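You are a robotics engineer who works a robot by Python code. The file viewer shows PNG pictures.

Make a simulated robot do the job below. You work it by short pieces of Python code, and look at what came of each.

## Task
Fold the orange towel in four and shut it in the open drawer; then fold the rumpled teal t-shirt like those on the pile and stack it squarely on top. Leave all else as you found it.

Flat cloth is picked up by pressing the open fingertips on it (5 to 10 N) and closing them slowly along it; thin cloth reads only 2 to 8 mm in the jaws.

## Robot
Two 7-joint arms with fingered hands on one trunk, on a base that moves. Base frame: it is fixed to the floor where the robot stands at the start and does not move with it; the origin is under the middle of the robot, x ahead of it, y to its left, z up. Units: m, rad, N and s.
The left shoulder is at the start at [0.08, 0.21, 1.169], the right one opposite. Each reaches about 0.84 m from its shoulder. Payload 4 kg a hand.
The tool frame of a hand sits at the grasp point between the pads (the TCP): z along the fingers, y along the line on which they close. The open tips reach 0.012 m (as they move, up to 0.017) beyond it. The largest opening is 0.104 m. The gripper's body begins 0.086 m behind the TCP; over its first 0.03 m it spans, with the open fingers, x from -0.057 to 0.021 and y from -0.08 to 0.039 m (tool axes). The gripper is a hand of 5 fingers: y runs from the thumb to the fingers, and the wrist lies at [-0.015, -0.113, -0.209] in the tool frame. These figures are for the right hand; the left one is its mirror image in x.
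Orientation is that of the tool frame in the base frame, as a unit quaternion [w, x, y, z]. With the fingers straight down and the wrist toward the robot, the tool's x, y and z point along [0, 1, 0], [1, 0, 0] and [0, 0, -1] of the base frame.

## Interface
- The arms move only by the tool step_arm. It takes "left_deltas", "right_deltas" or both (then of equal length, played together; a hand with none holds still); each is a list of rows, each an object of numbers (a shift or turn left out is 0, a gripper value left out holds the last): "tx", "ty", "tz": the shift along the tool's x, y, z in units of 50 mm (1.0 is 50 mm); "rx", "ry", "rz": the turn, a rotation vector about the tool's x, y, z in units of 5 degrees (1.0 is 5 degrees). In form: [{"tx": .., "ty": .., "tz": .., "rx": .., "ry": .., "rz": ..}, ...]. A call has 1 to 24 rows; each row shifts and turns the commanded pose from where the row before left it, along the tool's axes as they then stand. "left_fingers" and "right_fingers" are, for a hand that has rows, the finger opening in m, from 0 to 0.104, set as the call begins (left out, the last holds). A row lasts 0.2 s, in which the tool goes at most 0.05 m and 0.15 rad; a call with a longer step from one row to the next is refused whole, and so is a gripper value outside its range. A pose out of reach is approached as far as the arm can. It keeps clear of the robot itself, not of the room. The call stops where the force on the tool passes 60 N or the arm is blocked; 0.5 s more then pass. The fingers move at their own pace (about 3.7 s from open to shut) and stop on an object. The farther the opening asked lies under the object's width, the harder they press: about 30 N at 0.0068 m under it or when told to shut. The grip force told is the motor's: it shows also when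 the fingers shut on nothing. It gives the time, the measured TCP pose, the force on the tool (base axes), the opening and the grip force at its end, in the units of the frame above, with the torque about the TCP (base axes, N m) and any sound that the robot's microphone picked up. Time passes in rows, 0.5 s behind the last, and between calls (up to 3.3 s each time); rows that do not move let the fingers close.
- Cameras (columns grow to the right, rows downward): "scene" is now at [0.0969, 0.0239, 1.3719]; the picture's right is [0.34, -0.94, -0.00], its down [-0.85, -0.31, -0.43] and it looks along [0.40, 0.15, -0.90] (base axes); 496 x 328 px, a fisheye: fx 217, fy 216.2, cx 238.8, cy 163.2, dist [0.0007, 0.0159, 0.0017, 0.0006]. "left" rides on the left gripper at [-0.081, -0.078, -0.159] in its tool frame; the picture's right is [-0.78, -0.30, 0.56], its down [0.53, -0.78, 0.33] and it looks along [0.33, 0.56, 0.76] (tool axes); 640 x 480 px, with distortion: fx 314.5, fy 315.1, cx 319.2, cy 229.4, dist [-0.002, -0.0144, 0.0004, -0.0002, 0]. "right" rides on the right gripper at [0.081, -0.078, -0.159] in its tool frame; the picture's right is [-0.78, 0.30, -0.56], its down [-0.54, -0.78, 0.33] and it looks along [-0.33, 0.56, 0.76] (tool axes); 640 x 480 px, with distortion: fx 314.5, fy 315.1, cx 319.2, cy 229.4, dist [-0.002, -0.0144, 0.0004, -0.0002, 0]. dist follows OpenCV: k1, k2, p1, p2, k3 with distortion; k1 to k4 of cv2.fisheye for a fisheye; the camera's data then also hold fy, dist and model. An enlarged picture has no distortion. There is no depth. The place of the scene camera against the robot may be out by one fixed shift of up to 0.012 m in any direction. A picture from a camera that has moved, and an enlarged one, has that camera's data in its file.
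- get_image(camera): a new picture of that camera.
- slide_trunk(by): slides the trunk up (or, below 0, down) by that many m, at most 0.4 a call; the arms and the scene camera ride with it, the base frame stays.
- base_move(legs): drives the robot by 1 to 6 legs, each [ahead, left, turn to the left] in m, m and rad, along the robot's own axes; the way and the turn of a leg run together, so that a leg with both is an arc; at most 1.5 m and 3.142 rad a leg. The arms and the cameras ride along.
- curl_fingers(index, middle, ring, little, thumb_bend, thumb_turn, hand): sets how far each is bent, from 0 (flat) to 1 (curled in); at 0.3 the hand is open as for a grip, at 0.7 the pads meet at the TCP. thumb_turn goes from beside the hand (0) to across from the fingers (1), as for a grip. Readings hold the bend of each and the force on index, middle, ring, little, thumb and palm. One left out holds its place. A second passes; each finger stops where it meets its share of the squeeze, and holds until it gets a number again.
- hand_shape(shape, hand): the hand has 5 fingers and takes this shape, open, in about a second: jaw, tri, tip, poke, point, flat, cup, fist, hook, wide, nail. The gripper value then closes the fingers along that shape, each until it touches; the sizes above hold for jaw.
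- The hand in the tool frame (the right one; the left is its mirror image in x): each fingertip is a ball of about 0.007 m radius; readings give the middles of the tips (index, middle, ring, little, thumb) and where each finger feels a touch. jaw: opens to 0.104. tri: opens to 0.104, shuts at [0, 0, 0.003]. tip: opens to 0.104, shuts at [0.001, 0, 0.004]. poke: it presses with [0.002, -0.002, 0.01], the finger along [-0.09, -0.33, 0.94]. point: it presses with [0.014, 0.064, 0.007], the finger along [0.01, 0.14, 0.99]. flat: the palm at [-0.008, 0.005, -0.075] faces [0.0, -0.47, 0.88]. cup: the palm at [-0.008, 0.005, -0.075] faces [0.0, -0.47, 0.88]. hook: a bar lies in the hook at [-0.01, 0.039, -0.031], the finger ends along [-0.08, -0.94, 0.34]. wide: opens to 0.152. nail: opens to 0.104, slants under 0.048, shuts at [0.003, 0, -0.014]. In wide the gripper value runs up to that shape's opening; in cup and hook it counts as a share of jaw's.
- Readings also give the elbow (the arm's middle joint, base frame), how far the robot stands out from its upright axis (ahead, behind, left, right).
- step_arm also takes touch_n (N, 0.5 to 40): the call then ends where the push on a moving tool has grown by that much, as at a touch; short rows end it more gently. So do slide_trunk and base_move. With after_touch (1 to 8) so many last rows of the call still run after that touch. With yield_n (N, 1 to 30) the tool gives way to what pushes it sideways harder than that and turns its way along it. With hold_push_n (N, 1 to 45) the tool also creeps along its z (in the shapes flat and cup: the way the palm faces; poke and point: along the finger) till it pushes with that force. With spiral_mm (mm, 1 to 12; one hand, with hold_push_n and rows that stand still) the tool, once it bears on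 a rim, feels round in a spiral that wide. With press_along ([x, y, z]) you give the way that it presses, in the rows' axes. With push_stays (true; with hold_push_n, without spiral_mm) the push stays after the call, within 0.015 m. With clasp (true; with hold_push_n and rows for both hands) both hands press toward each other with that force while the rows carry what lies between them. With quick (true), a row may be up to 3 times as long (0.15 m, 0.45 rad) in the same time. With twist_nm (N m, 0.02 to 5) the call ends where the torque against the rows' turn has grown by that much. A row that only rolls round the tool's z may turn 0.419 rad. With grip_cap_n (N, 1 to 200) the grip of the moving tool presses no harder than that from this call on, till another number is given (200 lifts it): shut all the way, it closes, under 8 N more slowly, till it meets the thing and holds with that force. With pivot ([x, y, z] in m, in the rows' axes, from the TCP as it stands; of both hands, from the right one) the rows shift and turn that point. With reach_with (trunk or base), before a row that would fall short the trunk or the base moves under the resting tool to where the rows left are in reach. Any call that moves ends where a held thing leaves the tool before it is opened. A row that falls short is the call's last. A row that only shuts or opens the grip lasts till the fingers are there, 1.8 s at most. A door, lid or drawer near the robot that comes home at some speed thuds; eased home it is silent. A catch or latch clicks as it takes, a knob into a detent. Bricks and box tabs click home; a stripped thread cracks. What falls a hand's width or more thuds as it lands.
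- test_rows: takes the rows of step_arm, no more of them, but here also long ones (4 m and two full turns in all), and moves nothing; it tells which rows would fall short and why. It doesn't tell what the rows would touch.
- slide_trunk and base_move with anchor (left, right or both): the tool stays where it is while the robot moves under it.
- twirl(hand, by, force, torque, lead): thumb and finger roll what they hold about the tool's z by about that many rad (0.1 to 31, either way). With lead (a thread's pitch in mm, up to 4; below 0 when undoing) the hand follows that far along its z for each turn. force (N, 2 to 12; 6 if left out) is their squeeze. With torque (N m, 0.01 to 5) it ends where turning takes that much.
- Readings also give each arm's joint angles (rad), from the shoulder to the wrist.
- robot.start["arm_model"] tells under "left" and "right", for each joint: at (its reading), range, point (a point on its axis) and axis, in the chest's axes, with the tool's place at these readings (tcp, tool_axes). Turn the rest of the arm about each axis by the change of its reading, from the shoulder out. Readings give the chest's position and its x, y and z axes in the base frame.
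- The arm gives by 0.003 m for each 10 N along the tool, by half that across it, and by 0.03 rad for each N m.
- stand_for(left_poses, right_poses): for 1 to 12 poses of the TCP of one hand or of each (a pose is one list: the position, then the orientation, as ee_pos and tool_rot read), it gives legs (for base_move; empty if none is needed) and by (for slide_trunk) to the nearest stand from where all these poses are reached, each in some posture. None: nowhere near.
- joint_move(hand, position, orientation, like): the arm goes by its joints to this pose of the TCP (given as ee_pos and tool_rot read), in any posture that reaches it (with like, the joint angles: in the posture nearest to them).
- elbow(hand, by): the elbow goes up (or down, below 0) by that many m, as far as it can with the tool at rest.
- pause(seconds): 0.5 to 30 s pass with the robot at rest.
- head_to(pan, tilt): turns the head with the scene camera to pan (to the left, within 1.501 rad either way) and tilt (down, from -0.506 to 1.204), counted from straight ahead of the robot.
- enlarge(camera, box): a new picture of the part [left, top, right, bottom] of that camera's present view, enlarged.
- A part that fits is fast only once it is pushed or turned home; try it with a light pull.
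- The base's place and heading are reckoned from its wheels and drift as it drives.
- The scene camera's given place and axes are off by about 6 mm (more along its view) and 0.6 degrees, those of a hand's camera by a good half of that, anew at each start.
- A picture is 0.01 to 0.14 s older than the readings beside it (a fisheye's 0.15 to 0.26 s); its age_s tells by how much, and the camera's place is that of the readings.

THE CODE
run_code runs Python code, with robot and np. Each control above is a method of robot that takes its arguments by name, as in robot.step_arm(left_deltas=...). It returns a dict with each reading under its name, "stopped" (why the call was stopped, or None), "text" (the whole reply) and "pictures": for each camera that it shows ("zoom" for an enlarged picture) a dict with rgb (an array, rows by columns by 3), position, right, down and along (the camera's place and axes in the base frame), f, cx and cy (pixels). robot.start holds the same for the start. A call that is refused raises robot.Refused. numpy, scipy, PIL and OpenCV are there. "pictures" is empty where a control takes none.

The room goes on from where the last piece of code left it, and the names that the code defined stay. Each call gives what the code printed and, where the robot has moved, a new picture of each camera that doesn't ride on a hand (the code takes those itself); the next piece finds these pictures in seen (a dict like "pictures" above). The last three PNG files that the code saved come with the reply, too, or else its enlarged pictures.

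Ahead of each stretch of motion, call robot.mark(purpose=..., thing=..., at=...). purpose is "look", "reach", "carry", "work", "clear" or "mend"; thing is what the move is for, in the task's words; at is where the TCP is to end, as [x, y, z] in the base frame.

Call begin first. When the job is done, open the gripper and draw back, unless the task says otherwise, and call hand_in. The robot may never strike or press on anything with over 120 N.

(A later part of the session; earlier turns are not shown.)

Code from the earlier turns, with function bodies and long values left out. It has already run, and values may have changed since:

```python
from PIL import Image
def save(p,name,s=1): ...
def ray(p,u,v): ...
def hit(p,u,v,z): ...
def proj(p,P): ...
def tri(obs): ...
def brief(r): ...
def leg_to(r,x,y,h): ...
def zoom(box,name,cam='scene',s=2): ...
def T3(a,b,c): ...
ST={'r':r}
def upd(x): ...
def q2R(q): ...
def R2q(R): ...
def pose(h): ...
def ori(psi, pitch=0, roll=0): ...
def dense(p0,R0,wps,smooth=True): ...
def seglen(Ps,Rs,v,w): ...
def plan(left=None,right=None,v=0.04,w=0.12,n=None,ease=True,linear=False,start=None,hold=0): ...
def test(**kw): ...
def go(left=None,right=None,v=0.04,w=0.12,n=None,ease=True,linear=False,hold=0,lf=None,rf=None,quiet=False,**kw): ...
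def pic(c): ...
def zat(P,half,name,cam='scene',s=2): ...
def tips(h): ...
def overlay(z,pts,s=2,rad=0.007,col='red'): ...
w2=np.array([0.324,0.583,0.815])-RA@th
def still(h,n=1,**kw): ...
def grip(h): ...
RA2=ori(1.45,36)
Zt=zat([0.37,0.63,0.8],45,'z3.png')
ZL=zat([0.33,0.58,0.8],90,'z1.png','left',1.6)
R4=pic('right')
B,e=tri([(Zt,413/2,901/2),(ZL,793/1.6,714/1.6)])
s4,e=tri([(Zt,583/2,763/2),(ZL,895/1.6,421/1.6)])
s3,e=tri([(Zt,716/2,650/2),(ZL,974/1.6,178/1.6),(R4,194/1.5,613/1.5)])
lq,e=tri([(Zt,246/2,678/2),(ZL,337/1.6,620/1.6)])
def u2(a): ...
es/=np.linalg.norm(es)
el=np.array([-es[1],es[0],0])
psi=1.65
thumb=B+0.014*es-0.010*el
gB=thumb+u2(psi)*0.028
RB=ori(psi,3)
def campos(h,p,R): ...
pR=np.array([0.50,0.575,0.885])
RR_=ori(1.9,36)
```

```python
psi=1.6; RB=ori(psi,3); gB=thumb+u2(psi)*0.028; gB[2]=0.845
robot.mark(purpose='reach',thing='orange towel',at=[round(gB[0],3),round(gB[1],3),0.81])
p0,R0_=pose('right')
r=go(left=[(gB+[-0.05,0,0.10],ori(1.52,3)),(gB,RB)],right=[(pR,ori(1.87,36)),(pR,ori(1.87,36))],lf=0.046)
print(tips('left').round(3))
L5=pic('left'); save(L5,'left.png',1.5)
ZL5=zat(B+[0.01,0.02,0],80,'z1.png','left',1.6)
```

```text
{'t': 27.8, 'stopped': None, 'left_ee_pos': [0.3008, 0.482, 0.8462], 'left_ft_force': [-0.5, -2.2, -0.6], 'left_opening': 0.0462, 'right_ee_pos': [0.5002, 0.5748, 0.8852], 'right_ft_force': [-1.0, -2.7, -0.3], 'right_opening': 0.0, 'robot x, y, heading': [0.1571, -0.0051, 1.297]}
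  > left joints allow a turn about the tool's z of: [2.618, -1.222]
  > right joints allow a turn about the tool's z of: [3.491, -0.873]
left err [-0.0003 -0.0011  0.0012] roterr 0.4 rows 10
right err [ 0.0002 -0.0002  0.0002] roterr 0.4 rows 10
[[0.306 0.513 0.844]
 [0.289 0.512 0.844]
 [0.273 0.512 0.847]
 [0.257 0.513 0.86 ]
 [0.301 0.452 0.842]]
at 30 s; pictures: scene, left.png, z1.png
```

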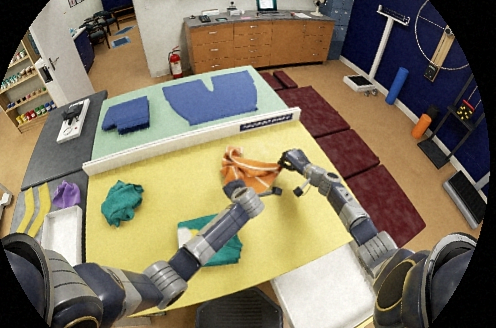

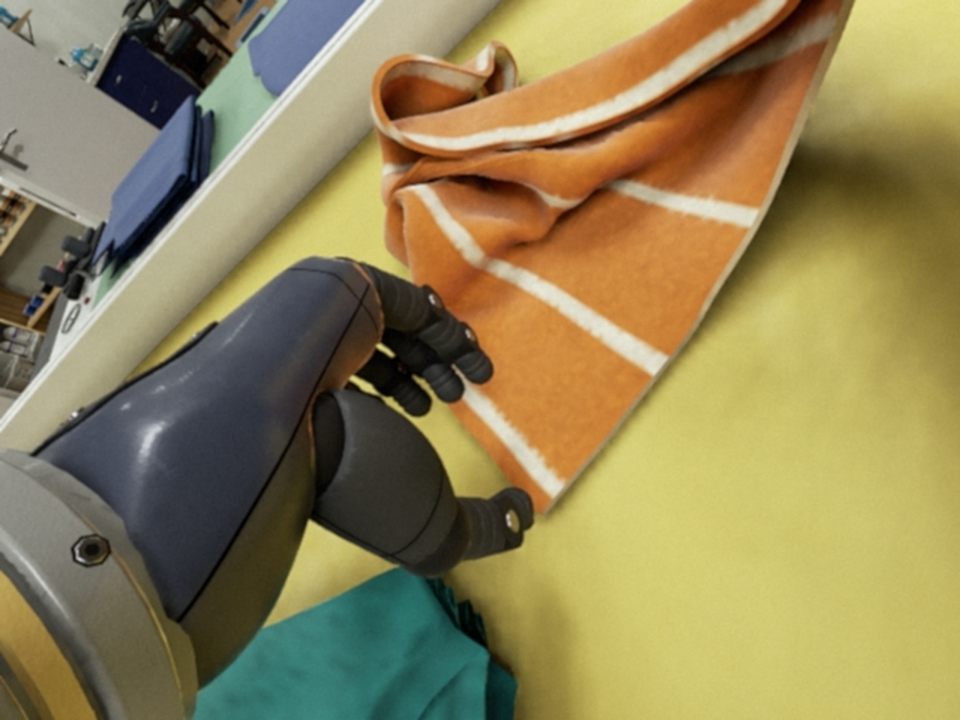

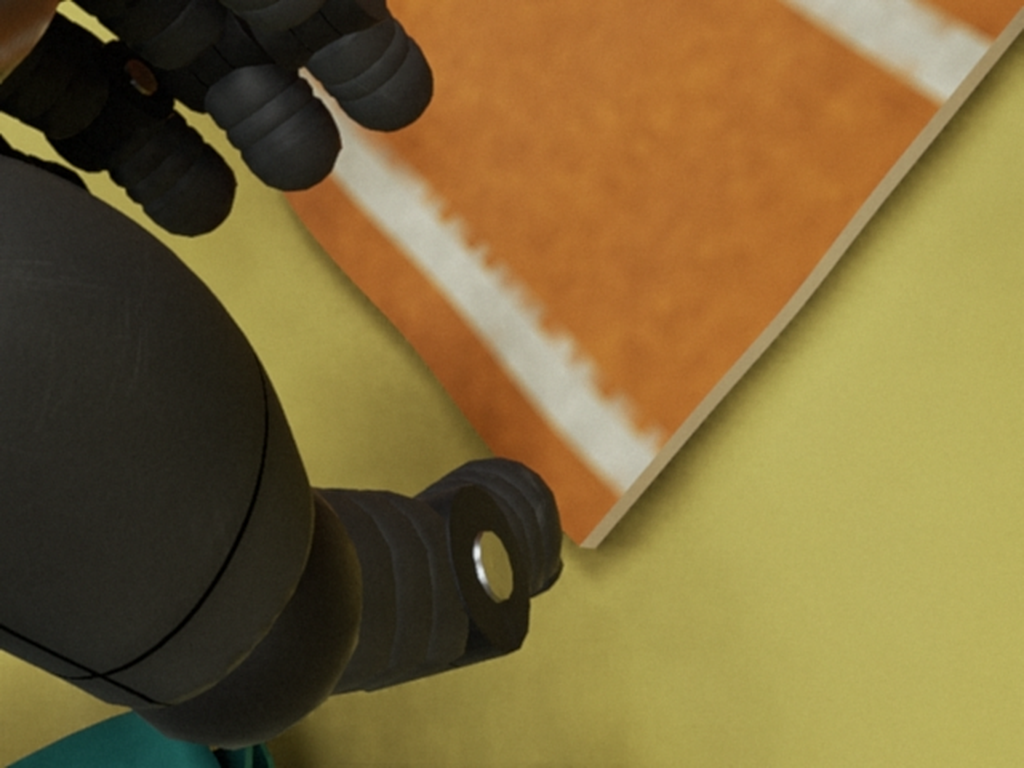

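```python
R5=pic('right')
print(tri([(ZL5,581/1.6,546/1.6),(ZL,793/1.6,712/1.6)]))
print(tri([(ZL5,581/1.6,546/1.6),(Zt,413/2,899/2)]))
for z in (0.795,0.80,0.805,0.81): print(z,hit(ZL5,581/1.6,546/1.6,z).round(4),hit(ZL,793/1.6,712/1.6,z).round(4),hit(Zt,413/2,899/2,z).round(4))
save(R5,'right.png',1.5)
```

```text
(array([0.28965383, 0.45894716, 0.79390067]), [0.0005, 0.0005])
(array([0.2896732 , 0.46193874, 0.7985188 ]), [0.0049, 0.0049])
0.795 [0.2902 0.4581 0.795 ] [0.2893 0.4592 0.795 ] [0.2891 0.4687 0.795 ]
0.8 [0.2925 0.4567 0.8   ] [0.2871 0.4581 0.8   ] [0.2884 0.4664 0.8   ]
0.805 [0.2948 0.4552 0.805 ] [0.285 0.457 0.805] [0.2878 0.4641 0.805 ]
0.81 [0.297  0.4538 0.81  ] [0.2829 0.4559 0.81  ] [0.2872 0.4618 0.81  ]
at 34 s; pictures: right.png
```

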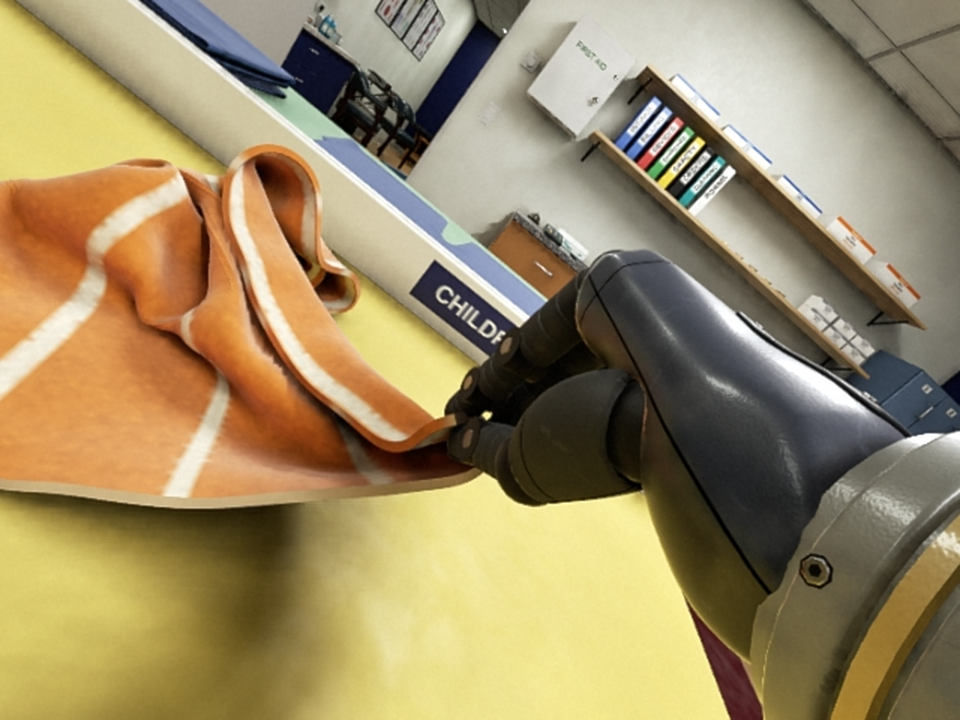

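```python
gB=np.array([0.303,0.480,0.788])
robot.mark(purpose='reach',thing='orange towel',at=[0.303,0.48,0.8])
r=go(left=[(gB,RB)],v=0.008,ease=False,touch_n=5)
print(tips('left').round(4)); grip('left')
ZL5=zat(B+[0.01,0.02,0],80,'z1.png','left',1.4)
r=still('left',1,left_fingers=0.0,hold_push_n=5); grip('left'); print(tips('left').round(4))
ZL5=zat(B+[0.01,0.02,0],80,'z2.png','left',1.4)
```

```text
{'t': 36.3, 'stopped': "stopped in row 6 (left hand): the force on the tool changed by as much as was asked; the commanded pose now lies on the row's line, as far along as the tool got", 'left_ee_pos': [0.3029, 0.4825, 0.8133], 'left_ft_force': [-1.2, -0.3, 0.2], 'left_opening': 0.0465, 'right_ee_pos': [0.5005, 0.5753, 0.8849], 'right_ft_force': [-2.2, -3.1, -2.6], 'right_opening': 0.0, 'robot x, y, heading': [0.1571, -0.0051, 1.297]}
  > left joints allow a turn about the tool's z of: [2.443, -1.047]
  > stopped in row 6 (left hand): the force on the tool changed by as much as was asked; the commanded pose now lies on the row's line, as far along as the tool got
left err [-0.0001  0.0025  0.0253] roterr 0.2 rows 8
[[0.3079 0.5136 0.8116]
 [0.2905 0.5122 0.8116]
 [0.2748 0.5123 0.8147]
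 [0.2589 0.513  0.8273]
 [0.3037 0.4523 0.8085]]
left open 0.0465 force 0.1 [0.0, 0.0, 0.0, 0.0, 0.1, 0.0] tips [[-0.0059, 0.0308, 0.0033], [0.0115, 0.0299, 0.0033], [0.0272, 0.0307, 0.0003], [0.0431, 0.0325, -0.0122], [0.0001, -0.0304, 0.0032]]
{'t': 40.8, 'stopped': None, 'left_ee_pos': [0.3036, 0.4825, 0.8135], 'left_ft_force': [0.1, 0.0, 3.1], 'left_opening': 0.0, 'right_ee_pos': [0.5003, 0.5744, 0.8854], 'right_ft_force': [-1.9, -3.6, -1.1], 'right_opening': 0.0, 'robot x, y, heading': [0.1571, -0.0052, 1.297]}
  > left joints allow a turn about the tool's z of: [2.443, -1.047]
left open 0.0 force 29.7 [0.1, 0.0, 0.1, 0.0, 0.0, 0.0] tips [[-0.0059, 0.003, 0.0043], [0.0128, 0.0033, 0.0033], [0.0272, 0.0008, 0.0009], [0.0426, 0.0024, -0.0115], [0.0003, -0.0116, 0.0038]]
[[0.3094 0.4859 0.8094]
 [0.2907 0.4856 0.8104]
 [0.2764 0.4826 0.8126]
 [0.261  0.483  0.8251]
 [0.3036 0.4711 0.809 ]]
at 41 s; pictures: scene, z1.png, z2.png
```

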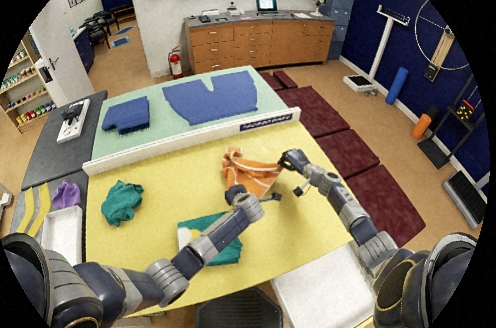

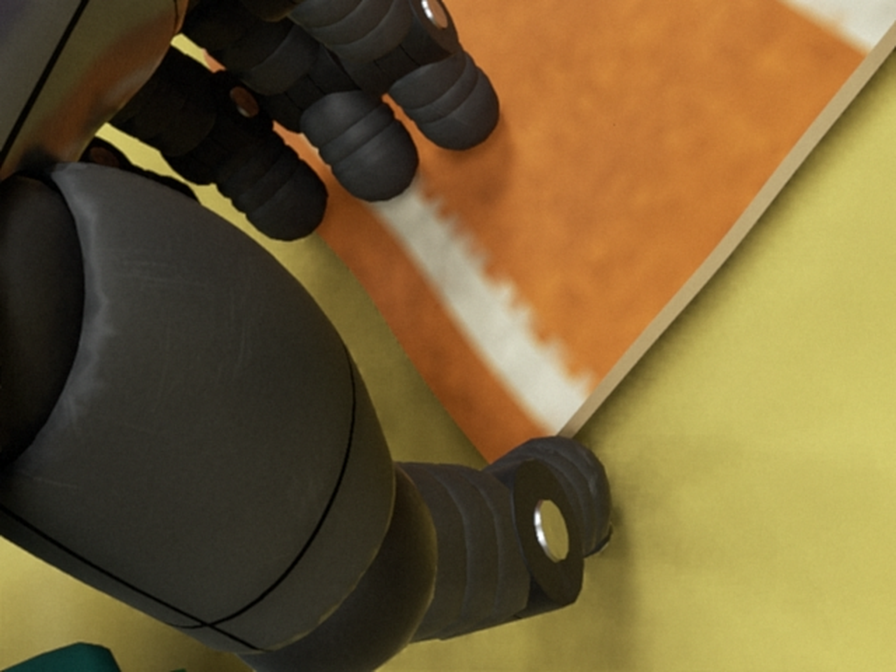

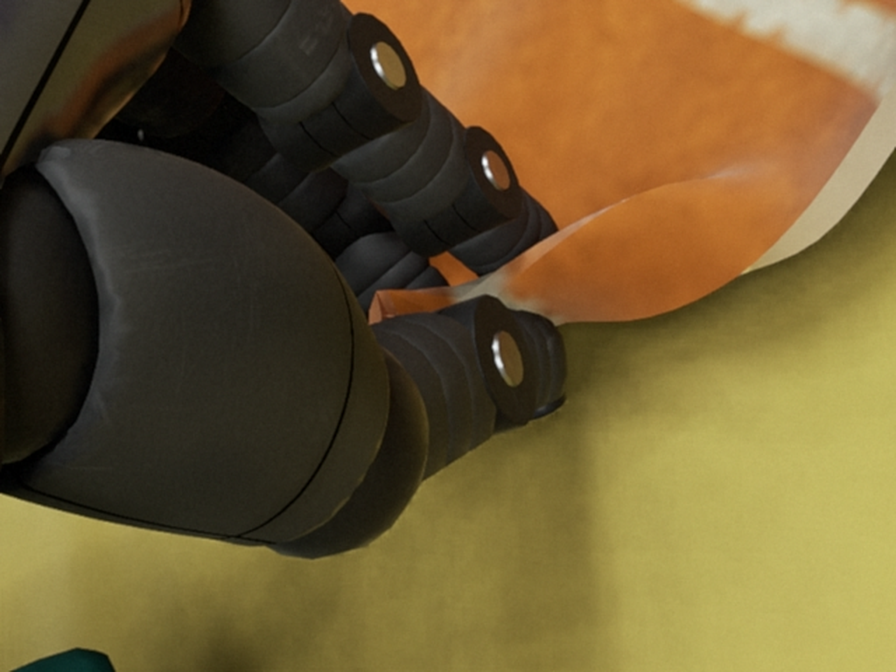

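```python
zt=0.798
Lw=[([0.315,0.487,0.90],ori(1.5,15)),([0.36,0.48,1.10],ori(1.38,35)),([0.39,0.43,1.30],ori(1.32,50))]
Rw=[([0.535,0.56,0.93],ori(1.83,36)),([0.61,0.51,1.10],ori(1.72,42)),([0.655,0.448,1.30],ori(1.64,50))]
t=test(left=Lw,right=Rw,v=0.03)
if 'every row is in reach' in t['text']:
    robot.mark(purpose='work',thing='orange towel',at=[0.39,0.43,1.30])
    r=go(left=Lw,right=Rw,v=0.03)
    S=pic('scene'); save(S,'scene.png',2.5)
    Image.fromarray(np.hstack([pic('left')['rgb'],pic('right')['rgb']])).save('lr.png')
```

```text
19 rows: every row is in reach
left fingertips at the last pose, as now bent (base frame): [[0.398, 0.435, 1.296], [0.378, 0.438, 1.297], [0.364, 0.438, 1.296], [0.347, 0.434, 1.306], [0.389, 0.425, 1.286]]
right fingertips at the last pose, as now bent (base frame): [[0.648, 0.455, 1.3], [0.666, 0.453, 1.298], [0.681, 0.452, 1.3], [0.698, 0.444, 1.31], [0.654, 0.447, 1.293]]
{'t': 45.3, 'stopped': None, 'left_ee_pos': [0.3946, 0.4301, 1.296], 'left_ft_force': [10.0, 0.3, -5.2], 'left_opening': 0.0, 'right_ee_pos': [0.6489, 0.4488, 1.2989], 'right_ft_force': [-11.7, -1.8, -1.8], 'right_opening': 0.0, 'robot x, y, heading': [0.1571, -0.0051, 1.297]}
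  > left joints allow a turn about the tool's z of: [3.665, -2.443]
  > right joints allow a turn about the tool's z of: [0.349, -2.269]
left err [ 0.0046  0.0001 -0.004 ] roterr 0.4 rows 19
right err [-0.0061  0.0008 -0.0011] roterr 1.3 rows 19
at 48 s; pictures: scene, scene.png, lr.png
```

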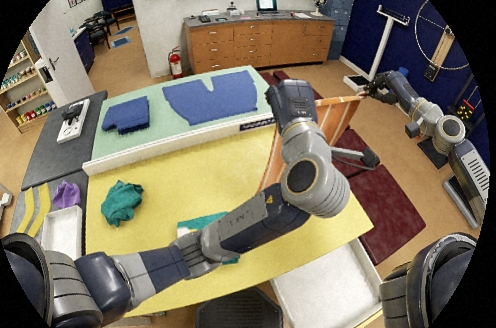

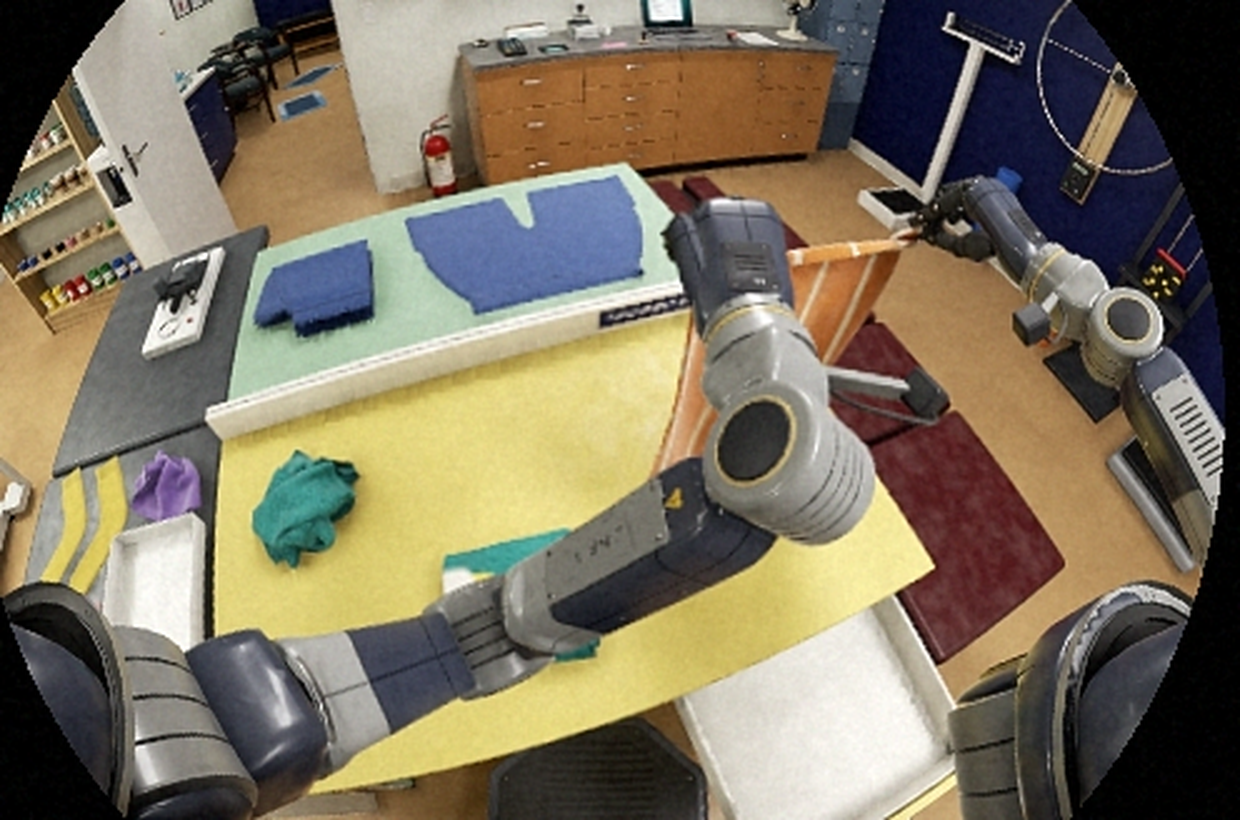

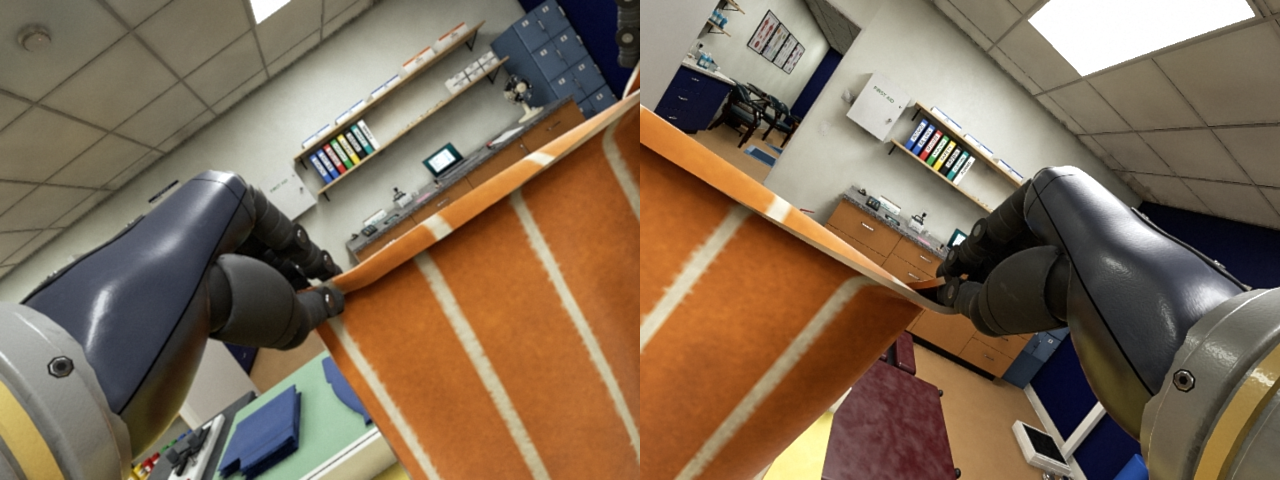

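```python
robot.mark(purpose='work',thing='orange towel',at=[0.405,0.43,1.30])
r=go(left=[([0.405,0.43,1.30],ori(1.0,30))],right=[([0.645,0.447,1.30],ori(1.62,30))])
lg=leg_to(r,0.165,-0.005,0.85); print(lg)
r=upd(robot.base_move(legs=[lg],anchor='both')); brief(r)
S=pic('scene'); save(S,'scene.png',2.5)
Image.fromarray(np.hstack([pic('left')['rgb'],pic('right')['rgb']])).save('lr.png')
Zt=zat([0.52,0.44,0.85],60,'z3.png')
```

```text
{'t': 51.0, 'stopped': None, 'left_ee_pos': [0.4024, 0.43, 1.301], 'left_ft_force': [3.3, 1.9, -2.9], 'left_opening': 0.0, 'right_ee_pos': [0.6487, 0.4466, 1.301], 'right_ft_force': [-5.4, -2.2, -1.1], 'right_opening': 0.0, 'robot x, y, heading': [0.1571, -0.0051, 1.297]}
  > left joints allow a turn about the tool's z of: [3.142, -2.094]
  > right joints allow a turn about the tool's z of: [2.269, -2.094]
left err [-0.0026  0.      0.001 ] roterr 0.6 rows 6
right err [ 0.0037 -0.0004  0.001 ] roterr 0.9 rows 6
[0.003888886862964005, -0.006953155051043311, -0.44699999999999995]
{'t': 55.5, 'stopped': None, 'left_ee_pos': [0.4017, 0.4304, 1.3005], 'left_ft_force': [3.7, -1.1, -3.0], 'left_opening': 0.0, 'right_ee_pos': [0.649, 0.4466, 1.302], 'right_ft_force': [-5.7, -1.6, 0.6], 'right_opening': 0.0, 'robot x, y, heading': [0.1642, -0.0034, 0.851]}
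at 57 s; pictures: scene, scene.png, lr.png, z3.png
```

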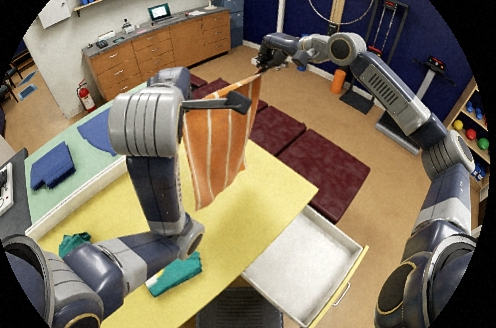

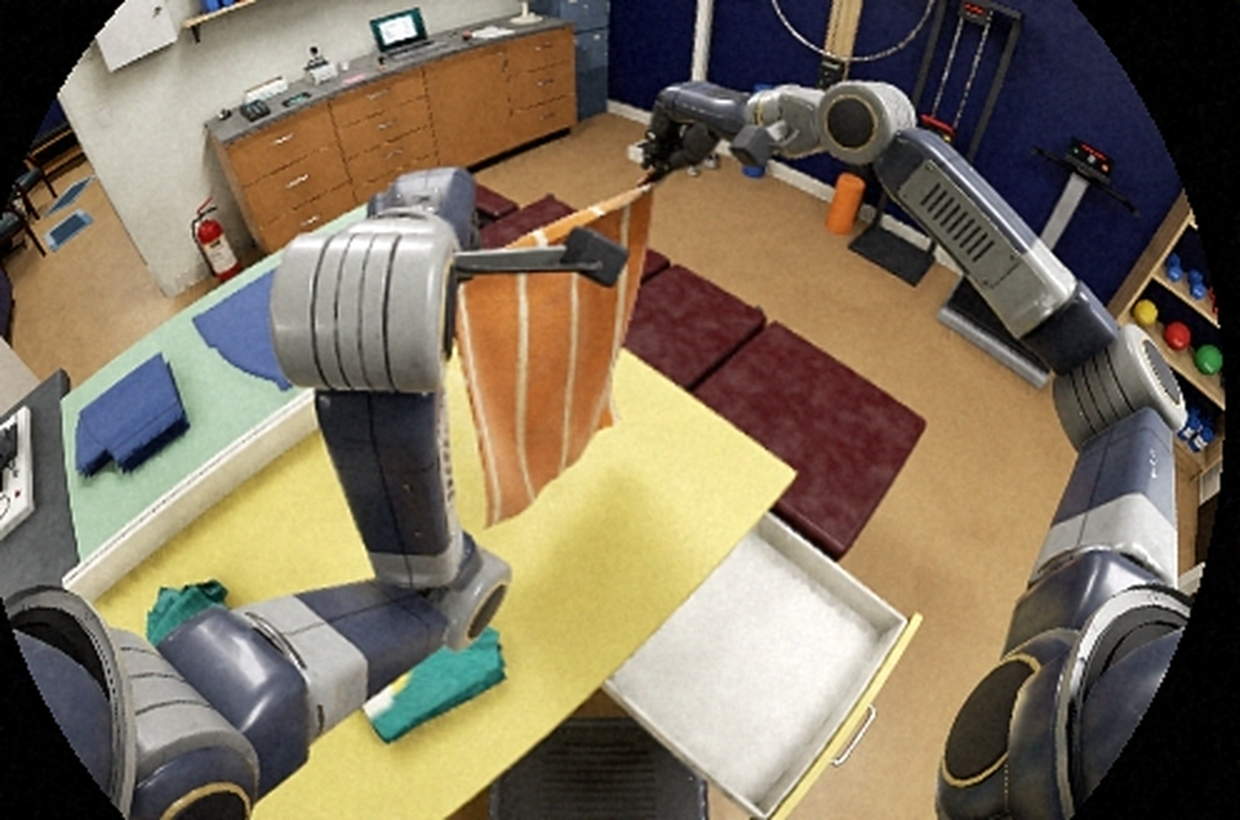

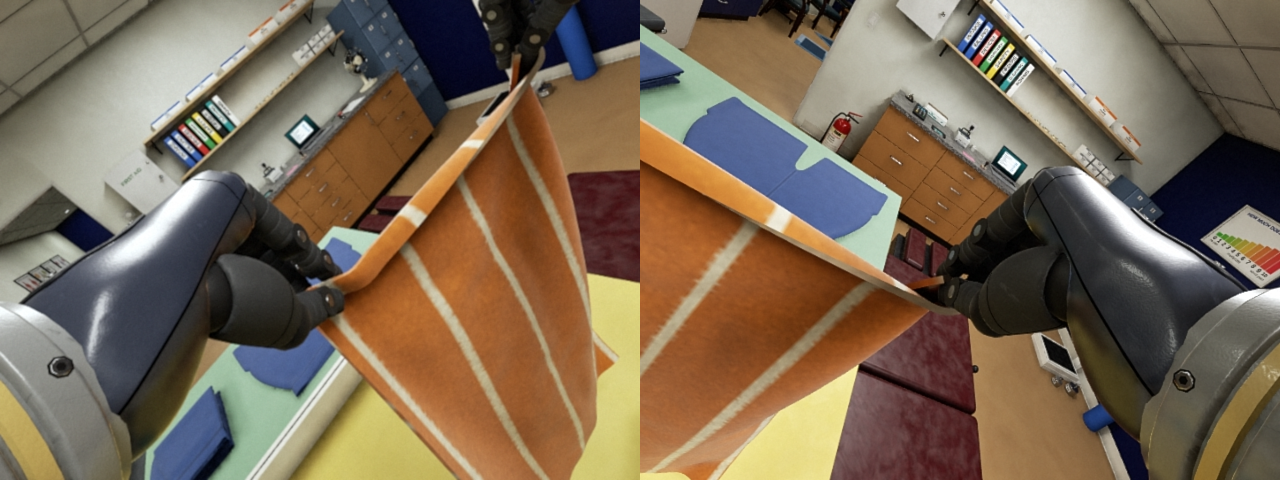

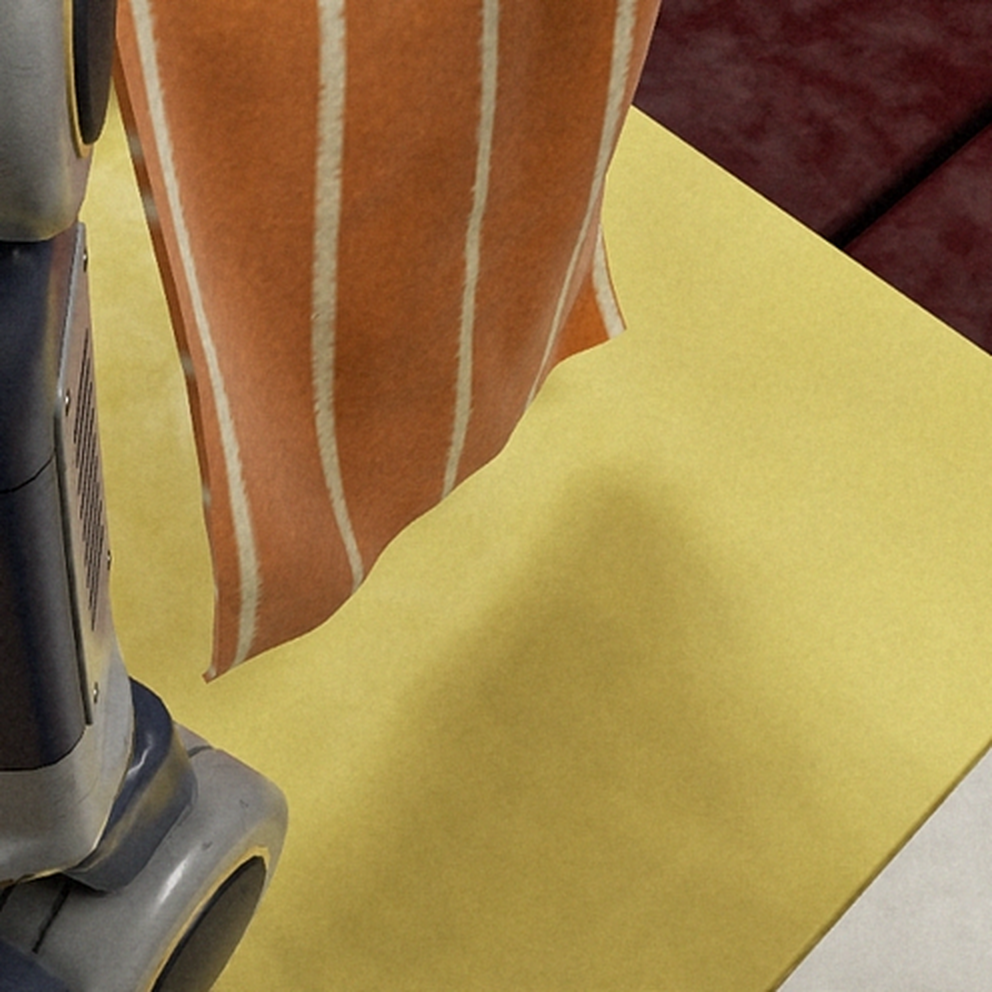

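```python
L6=pic('left')
print(tri([(Zt,627/2,330/2),(L6,619,357)]))
for z in (0.84,0.86,0.88,0.90,0.92,0.94): print(z,hit(Zt,207/2,682/2,z).round(3),hit(Zt,627/2,330/2,z).round(3))
print(ST['r']['left_elbow'],ST['r']['right_elbow'],ST['r']['left_joint angles'],ST['r']['right_joint angles'])
```

```text
(array([0.60655687, 0.44892898, 0.88819157]), [0.0027, 0.0027])
0.84 [0.344 0.45  0.84 ] [0.634 0.473 0.84 ]
0.86 [0.342 0.44  0.86 ] [0.624 0.462 0.86 ]
0.88 [0.339 0.43  0.88 ] [0.613 0.452 0.88 ]
0.9 [0.336 0.42  0.9  ] [0.603 0.441 0.9  ]
0.92 [0.334 0.41  0.92 ] [0.592 0.431 0.92 ]
0.94 [0.331 0.4   0.94 ] [0.581 0.42  0.94 ]
[0.244, 0.282, 1.127] [0.675, -0.046, 1.335] [-0.422, 0.806, -0.131, 2.189, -0.6, -1.901, 0.175] [0.67, 1.545, -1.255, 1.365, 1.587, -0.696, -0.117]
at 57 s; pictures: none, as the robot has not moved
```

```python
robot.mark(purpose='work',thing='orange towel',at=[0.65,0.59,0.98])
r=upd(robot.slide_trunk(by=-0.07)); brief(r)
ex=u2(0.07); ey=u2(1.64); ez=np.array([0,0,1.])
R00=np.array([0.665,0.30,0])
def pair(dy,z,dl=(0,-0.022),sep=0.243):
    pr=R00+dy*ey+z*ez; pl=pr-sep*ex+dl[0]*ey+dl[1]*ez; return pl,pr
seq=[(0.0,1.232,(1.05,8),(1.6,15)),(0.06,1.18,(1.1,12),(1.55,22)),(0.17,1.085,(1.15,22),(1.5,30)),(0.29,0.985,(1.2,30),(1.45,36))]
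Lw=[(pair(a,z)[0],ori(*l)) for a,z,l,rr in seq]; Rw=[(pair(a,z)[1],ori(*rr)) for a,z,l,rr in seq]
t=test(left=Lw,right=Rw,v=0.03)
```

```text
{'t': 58.7, 'stopped': None, 'left_ee_pos': [0.4021, 0.4299, 1.2312], 'left_ft_force': [2.5, 1.4, -3.3], 'left_opening': 0.0, 'right_ee_pos': [0.6472, 0.4465, 1.2329], 'right_ft_force': [-4.3, -1.0, -1.3], 'right_opening': 0.0, 'robot x, y, heading': [0.1643, -0.0033, 0.851]}
20 rows: every row is in reach
left fingertips at the last pose, as now bent (base frame): [[0.411, 0.576, 0.961], [0.391, 0.579, 0.961], [0.377, 0.582, 0.961], [0.36, 0.583, 0.973], [0.402, 0.566, 0.956]]
right fingertips at the last pose, as now bent (base frame): [[0.641, 0.596, 0.982], [0.66, 0.59, 0.981], [0.674, 0.586, 0.983], [0.689, 0.578, 0.995], [0.646, 0.586, 0.978]]
at 59 s; pictures: scene
```

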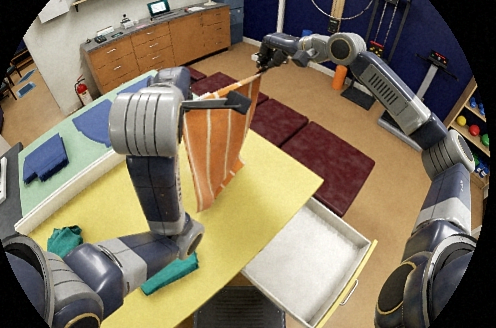

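```python
r=go(left=Lw[:1],right=Rw[:1],v=0.025)
Zt=zat([0.52,0.31,0.85],60,'z1.png')
r=go(left=Lw[1:],right=Rw[1:],v=0.025)
S=pic('scene'); save(S,'scene.png',2.5)
Zt=zat([0.52,0.42,0.82],65,'z3.png')
```

```text
{'t': 63.2, 'stopped': None, 'left_ee_pos': [0.422, 0.2826, 1.2096], 'left_ft_force': [1.9, -0.7, -0.9], 'left_opening': 0.0, 'right_ee_pos': [0.6653, 0.2992, 1.2307], 'right_ft_force': [-3.9, -0.6, -0.1], 'right_opening': 0.0, 'robot x, y, heading': [0.1643, -0.0034, 0.851]}
  > left joints allow a turn about the tool's z of: [1.047, -1.222]
  > right joints allow a turn about the tool's z of: [0.175, -1.745]
left err [-0.0006 -0.0004 -0.0004] roterr 0.2 rows 8
right err [ 0.0003 -0.0008 -0.0013] roterr 0.2 rows 8
{'t': 68.2, 'stopped': None, 'left_ee_pos': [0.4012, 0.5743, 0.9635], 'left_ft_force': [1.2, 0.0, -1.7], 'left_opening': 0.0, 'right_ee_pos': [0.6465, 0.5915, 0.9849], 'right_ft_force': [-2.4, 0.6, 1.8], 'right_opening': 0.0, 'robot x, y, heading': [0.1643, -0.0034, 0.851]}
  > left joints allow a turn about the tool's z of: [4.363, -2.967]
  > right joints allow a turn about the tool's z of: [0.0, 0.0]
left err [-0.0013  0.002   0.0005] roterr 0.3 rows 17
right err [ 0.0016  0.0022 -0.0001] roterr 0.3 rows 17
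at 69 s; pictures: scene, z1.png, scene.png, z3.png
```

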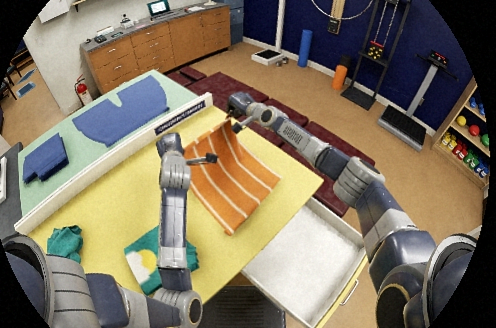

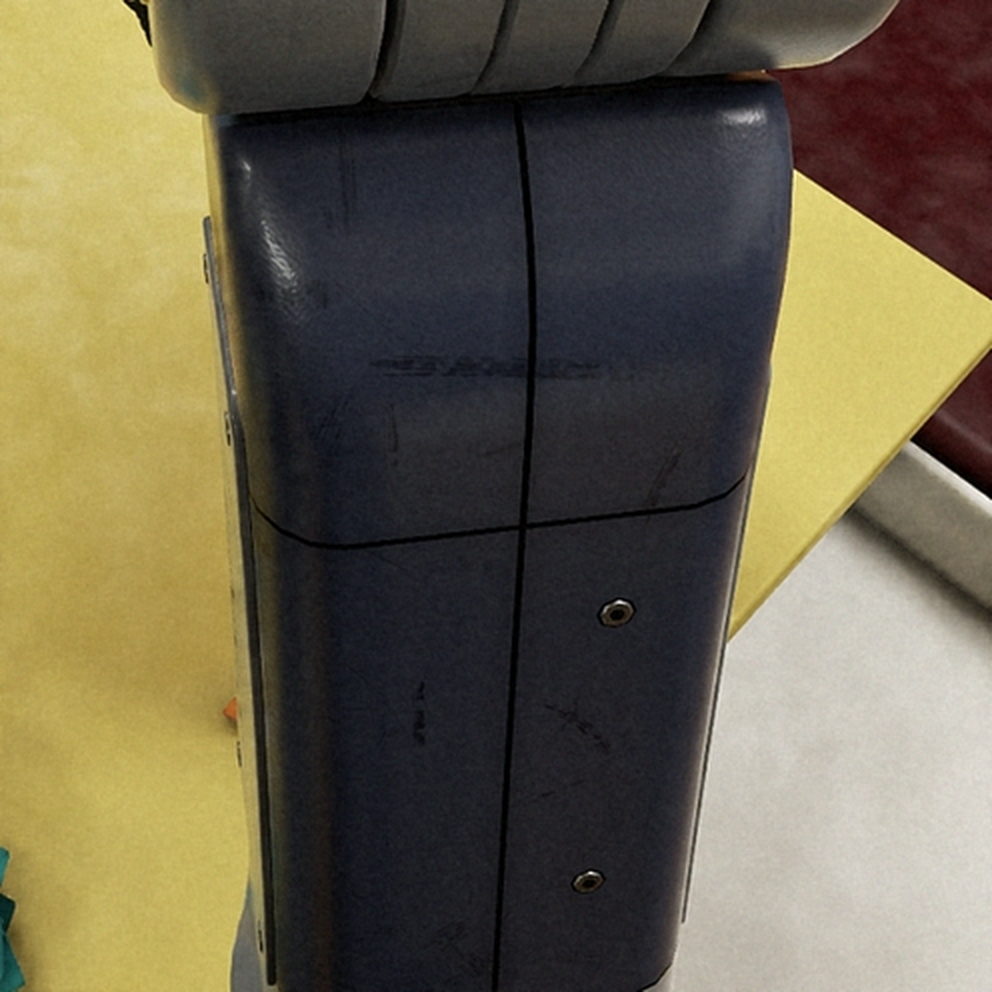

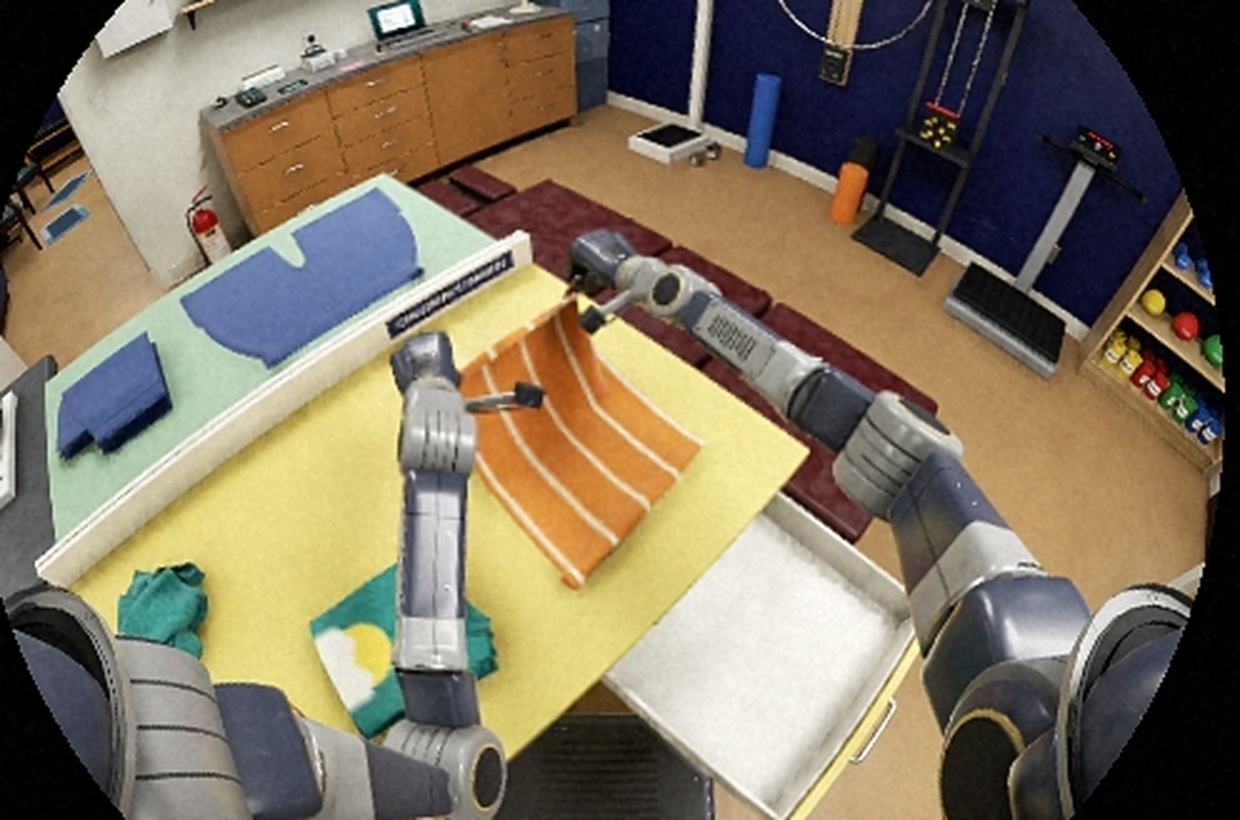

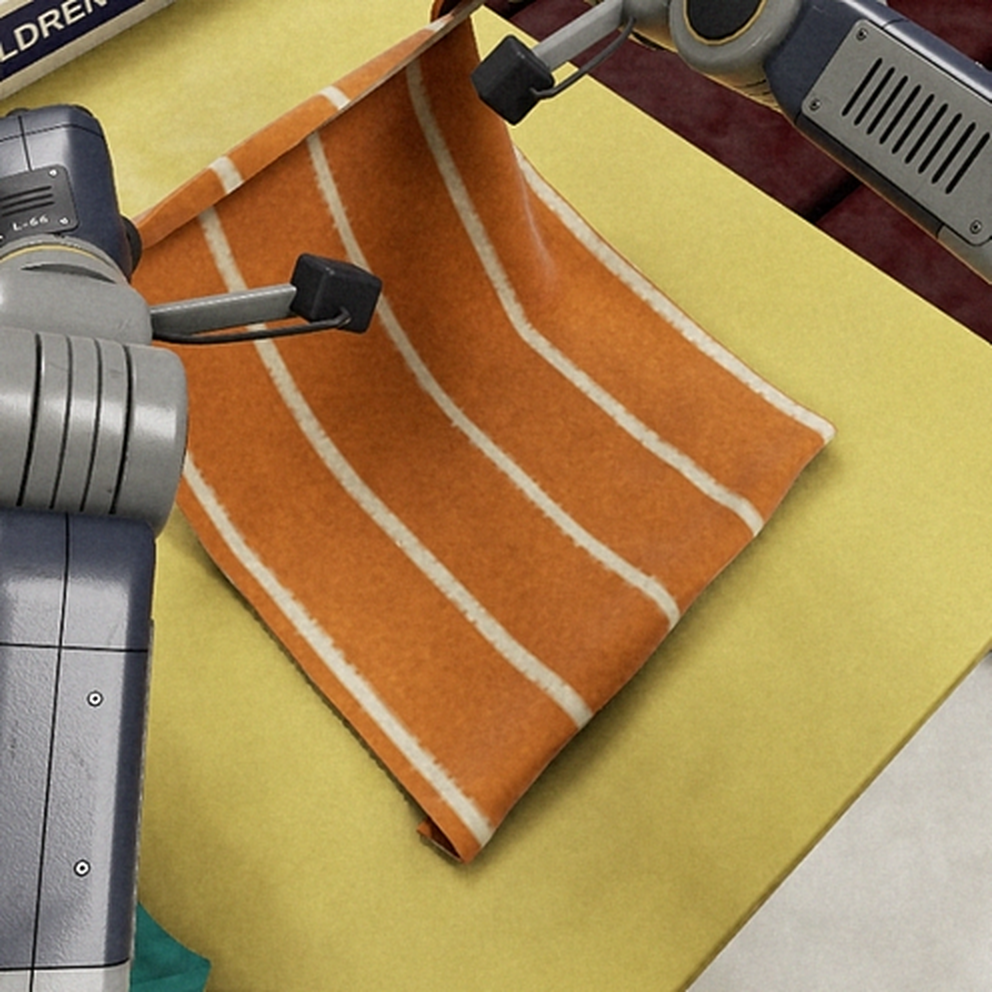

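```python
for n,(u,v,z) in dict(fl=(468,862,0.808),fr=(833,432,0.808),corner=(420,828,0.801),edgeL=(185,520,0.81),edgeR=(520,150,0.81),tbl1=(686,990,0.798),tbl2=(990,640,0.798)).items(): print(n,hit(Zt,u/2,v/2,z).round(3))
pl,_=pose('left');pr,_=pose('right')
d=np.array([-0.015,0.075,-0.015])
Lw=[(pl+d,ori(1.2,36))];Rw=[(pr+d,ori(1.25,52))]
t=test(left=Lw,right=Rw,v=0.02)
```

```text
fl [0.38  0.282 0.808]
fr [0.682 0.332 0.808]
corner [0.375 0.311 0.801]
edgeL [0.382 0.517 0.81 ]
edgeR [0.693 0.607 0.81 ]
tbl1 [0.419 0.18  0.798]
tbl2 [0.653 0.198 0.798]
6 rows: right hand would fall short: row 5, 6 (row 5: joint 4 at its end (1 is at the shoulder); short by 0.009 m and 0.035 rad; the last pose is in reach with the trunk moved by -0.05 m; with reach_with the robot looks for a place from which the rows are in reach)
left fingertips at the last pose, as now bent (base frame): [[0.396, 0.653, 0.948], [0.376, 0.657, 0.947], [0.362, 0.659, 0.948], [0.345, 0.659, 0.96], [0.387, 0.643, 0.942]]
right fingertips at the last pose, as now bent (base frame): [[0.627, 0.674, 0.972], [0.644, 0.664, 0.968], [0.657, 0.657, 0.97], [0.669, 0.644, 0.98], [0.631, 0.664, 0.964]]
at 69 s; pictures: scene
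```

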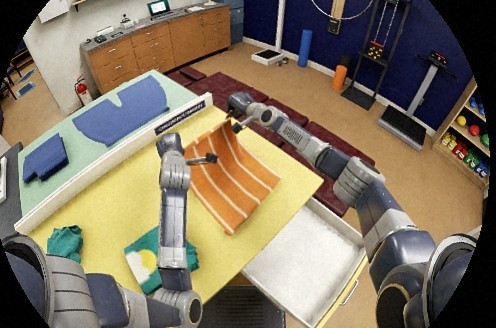

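```python
d=np.array([-0.005,0.055,0.035])
Lw=[(pl+d,ori(1.2,34))];Rw=[(pr+d,ori(1.28,50))]
t=test(left=Lw,right=Rw,v=0.02)
if 'every row is in reach' in t['text']:
    robot.mark(purpose='work',thing='orange towel',at=(pr+d).round(3).tolist())
    r=go(left=Lw,right=Rw,v=0.018)
    Zt=zat([0.52,0.44,0.82],65,'z3.png')
```

```text
5 rows: every row is in reach
left fingertips at the last pose, as now bent (base frame): [[0.406, 0.633, 0.998], [0.386, 0.637, 0.996], [0.372, 0.639, 0.998], [0.355, 0.639, 1.01], [0.397, 0.623, 0.992]]
right fingertips at the last pose, as now bent (base frame): [[0.636, 0.654, 1.021], [0.654, 0.644, 1.018], [0.667, 0.638, 1.02], [0.68, 0.625, 1.03], [0.641, 0.643, 1.014]]
{'t': 71.0, 'stopped': None, 'left_ee_pos': [0.3971, 0.6279, 0.9987], 'left_ft_force': [0.9, -1.1, -2.3], 'left_opening': 0.0, 'right_ee_pos': [0.6413, 0.6443, 1.0202], 'right_ft_force': [-3.2, 0.6, -2.1], 'right_opening': 0.0, 'robot x, y, heading': [0.1642, -0.0034, 0.851]}
  > left joints allow a turn about the tool's z of: [4.014, -2.967]
  > right joints allow a turn about the tool's z of: [0.175, -0.524]
left err [ 0.0009 -0.0014  0.0002] roterr 0.1 rows 6
right err [-0.0002 -0.0022  0.0003] roterr 0.2 rows 6
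at 72 s; pictures: scene, z3.png
```

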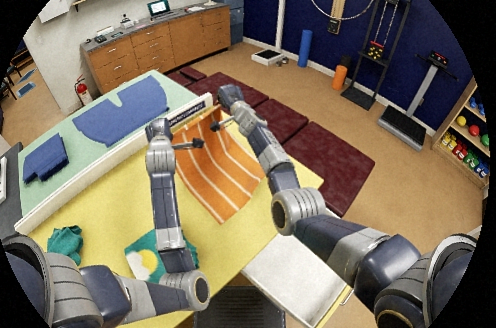

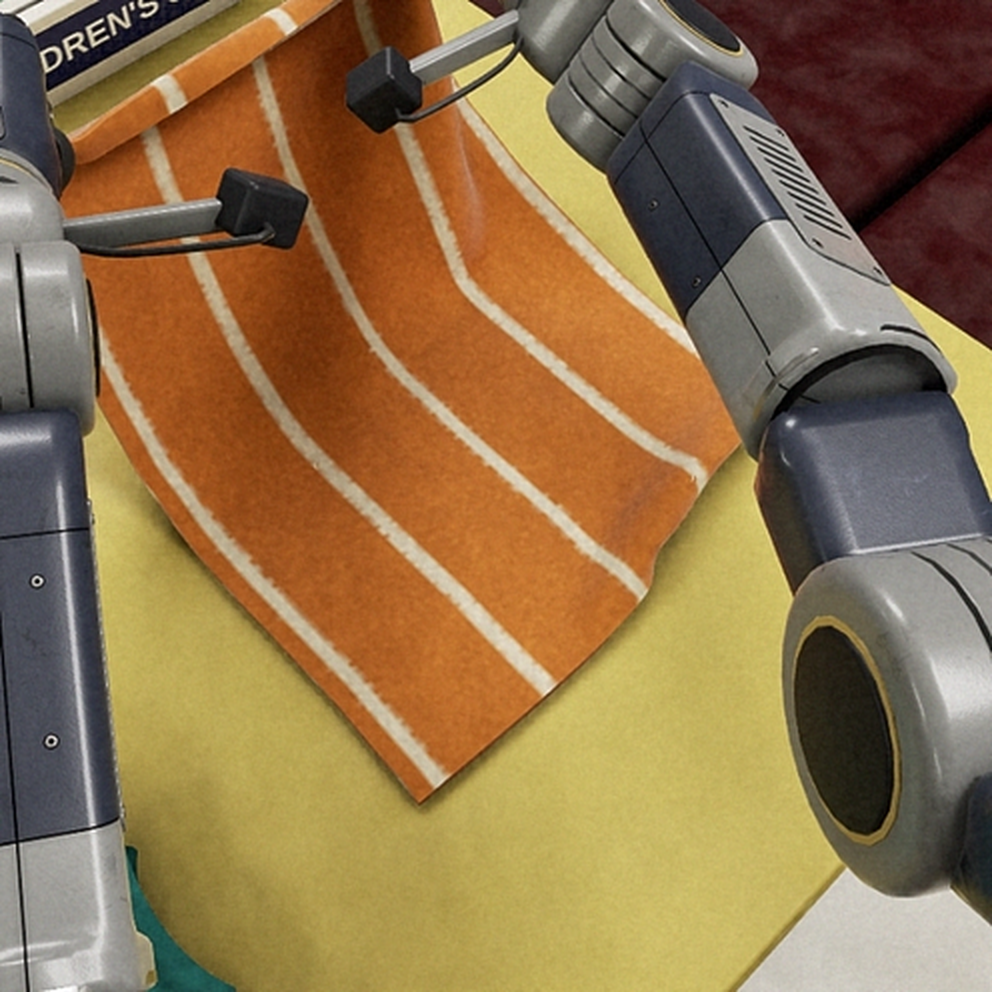

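```python
pl,Rl=pose('left');pr,Rr=pose('right')
Lw=[(pl+[0,0.0,0.02],Rl)];Rw=[(pr+[-0.003,0.012,0.045],Rr)]
t=test(left=Lw,right=Rw,v=0.02)
if 'every row is in reach' in t['text']:
    robot.mark(purpose='work',thing='orange towel',at=Rw[0][0].round(3).tolist())
    r=go(left=Lw,right=Rw,v=0.018)
    print(r['right_elbow'])
    r=upd(robot.elbow(hand='right',by=0.1)); brief(r); print(r['right_elbow'])
    Zt=zat([0.52,0.44,0.82],65,'z3.png')
```

```text
4 rows: every row is in reach
left fingertips at the last pose, as now bent (base frame): [[0.406, 0.633, 1.018], [0.386, 0.637, 1.017], [0.372, 0.639, 1.018], [0.355, 0.639, 1.03], [0.397, 0.623, 1.012]]
right fingertips at the last pose, as now bent (base frame): [[0.633, 0.666, 1.066], [0.65, 0.656, 1.063], [0.664, 0.65, 1.065], [0.677, 0.637, 1.075], [0.637, 0.655, 1.059]]
{'t': 72.8, 'stopped': None, 'left_ee_pos': [0.3971, 0.6282, 1.0185], 'left_ft_force': [0.2, -0.5, -2.5], 'left_opening': 0.0, 'right_ee_pos': [0.6387, 0.6569, 1.0651], 'right_ft_force': [-2.7, -0.4, -3.1], 'right_opening': 0.0, 'robot x, y, heading': [0.1643, -0.0033, 0.851]}
  > left joints allow a turn about the tool's z of: [4.014, -2.967]
  > right joints allow a turn about the tool's z of: [1.222, -0.698]
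left err [ 0.      0.0003 -0.0002] roterr 0.0 rows 5
right err [ 0.0004  0.0006 -0.0001] roterr 0.2 rows 5
[0.487, 0.141, 1.11]
{'t': 76.3, 'stopped': None, 'left_ee_pos': [0.3967, 0.6283, 1.0183], 'left_ft_force': [0.2, 1.1, -2.2], 'left_opening': 0.0, 'right_ee_pos': [0.638, 0.6567, 1.0669], 'right_ft_force': [-3.4, -1.1, -1.4], 'right_opening': 0.0, 'robot x, y, heading': [0.1643, -0.0033, 0.851]}
[0.396, 0.21, 1.208]
at 77 s; pictures: scene, z3.png
```

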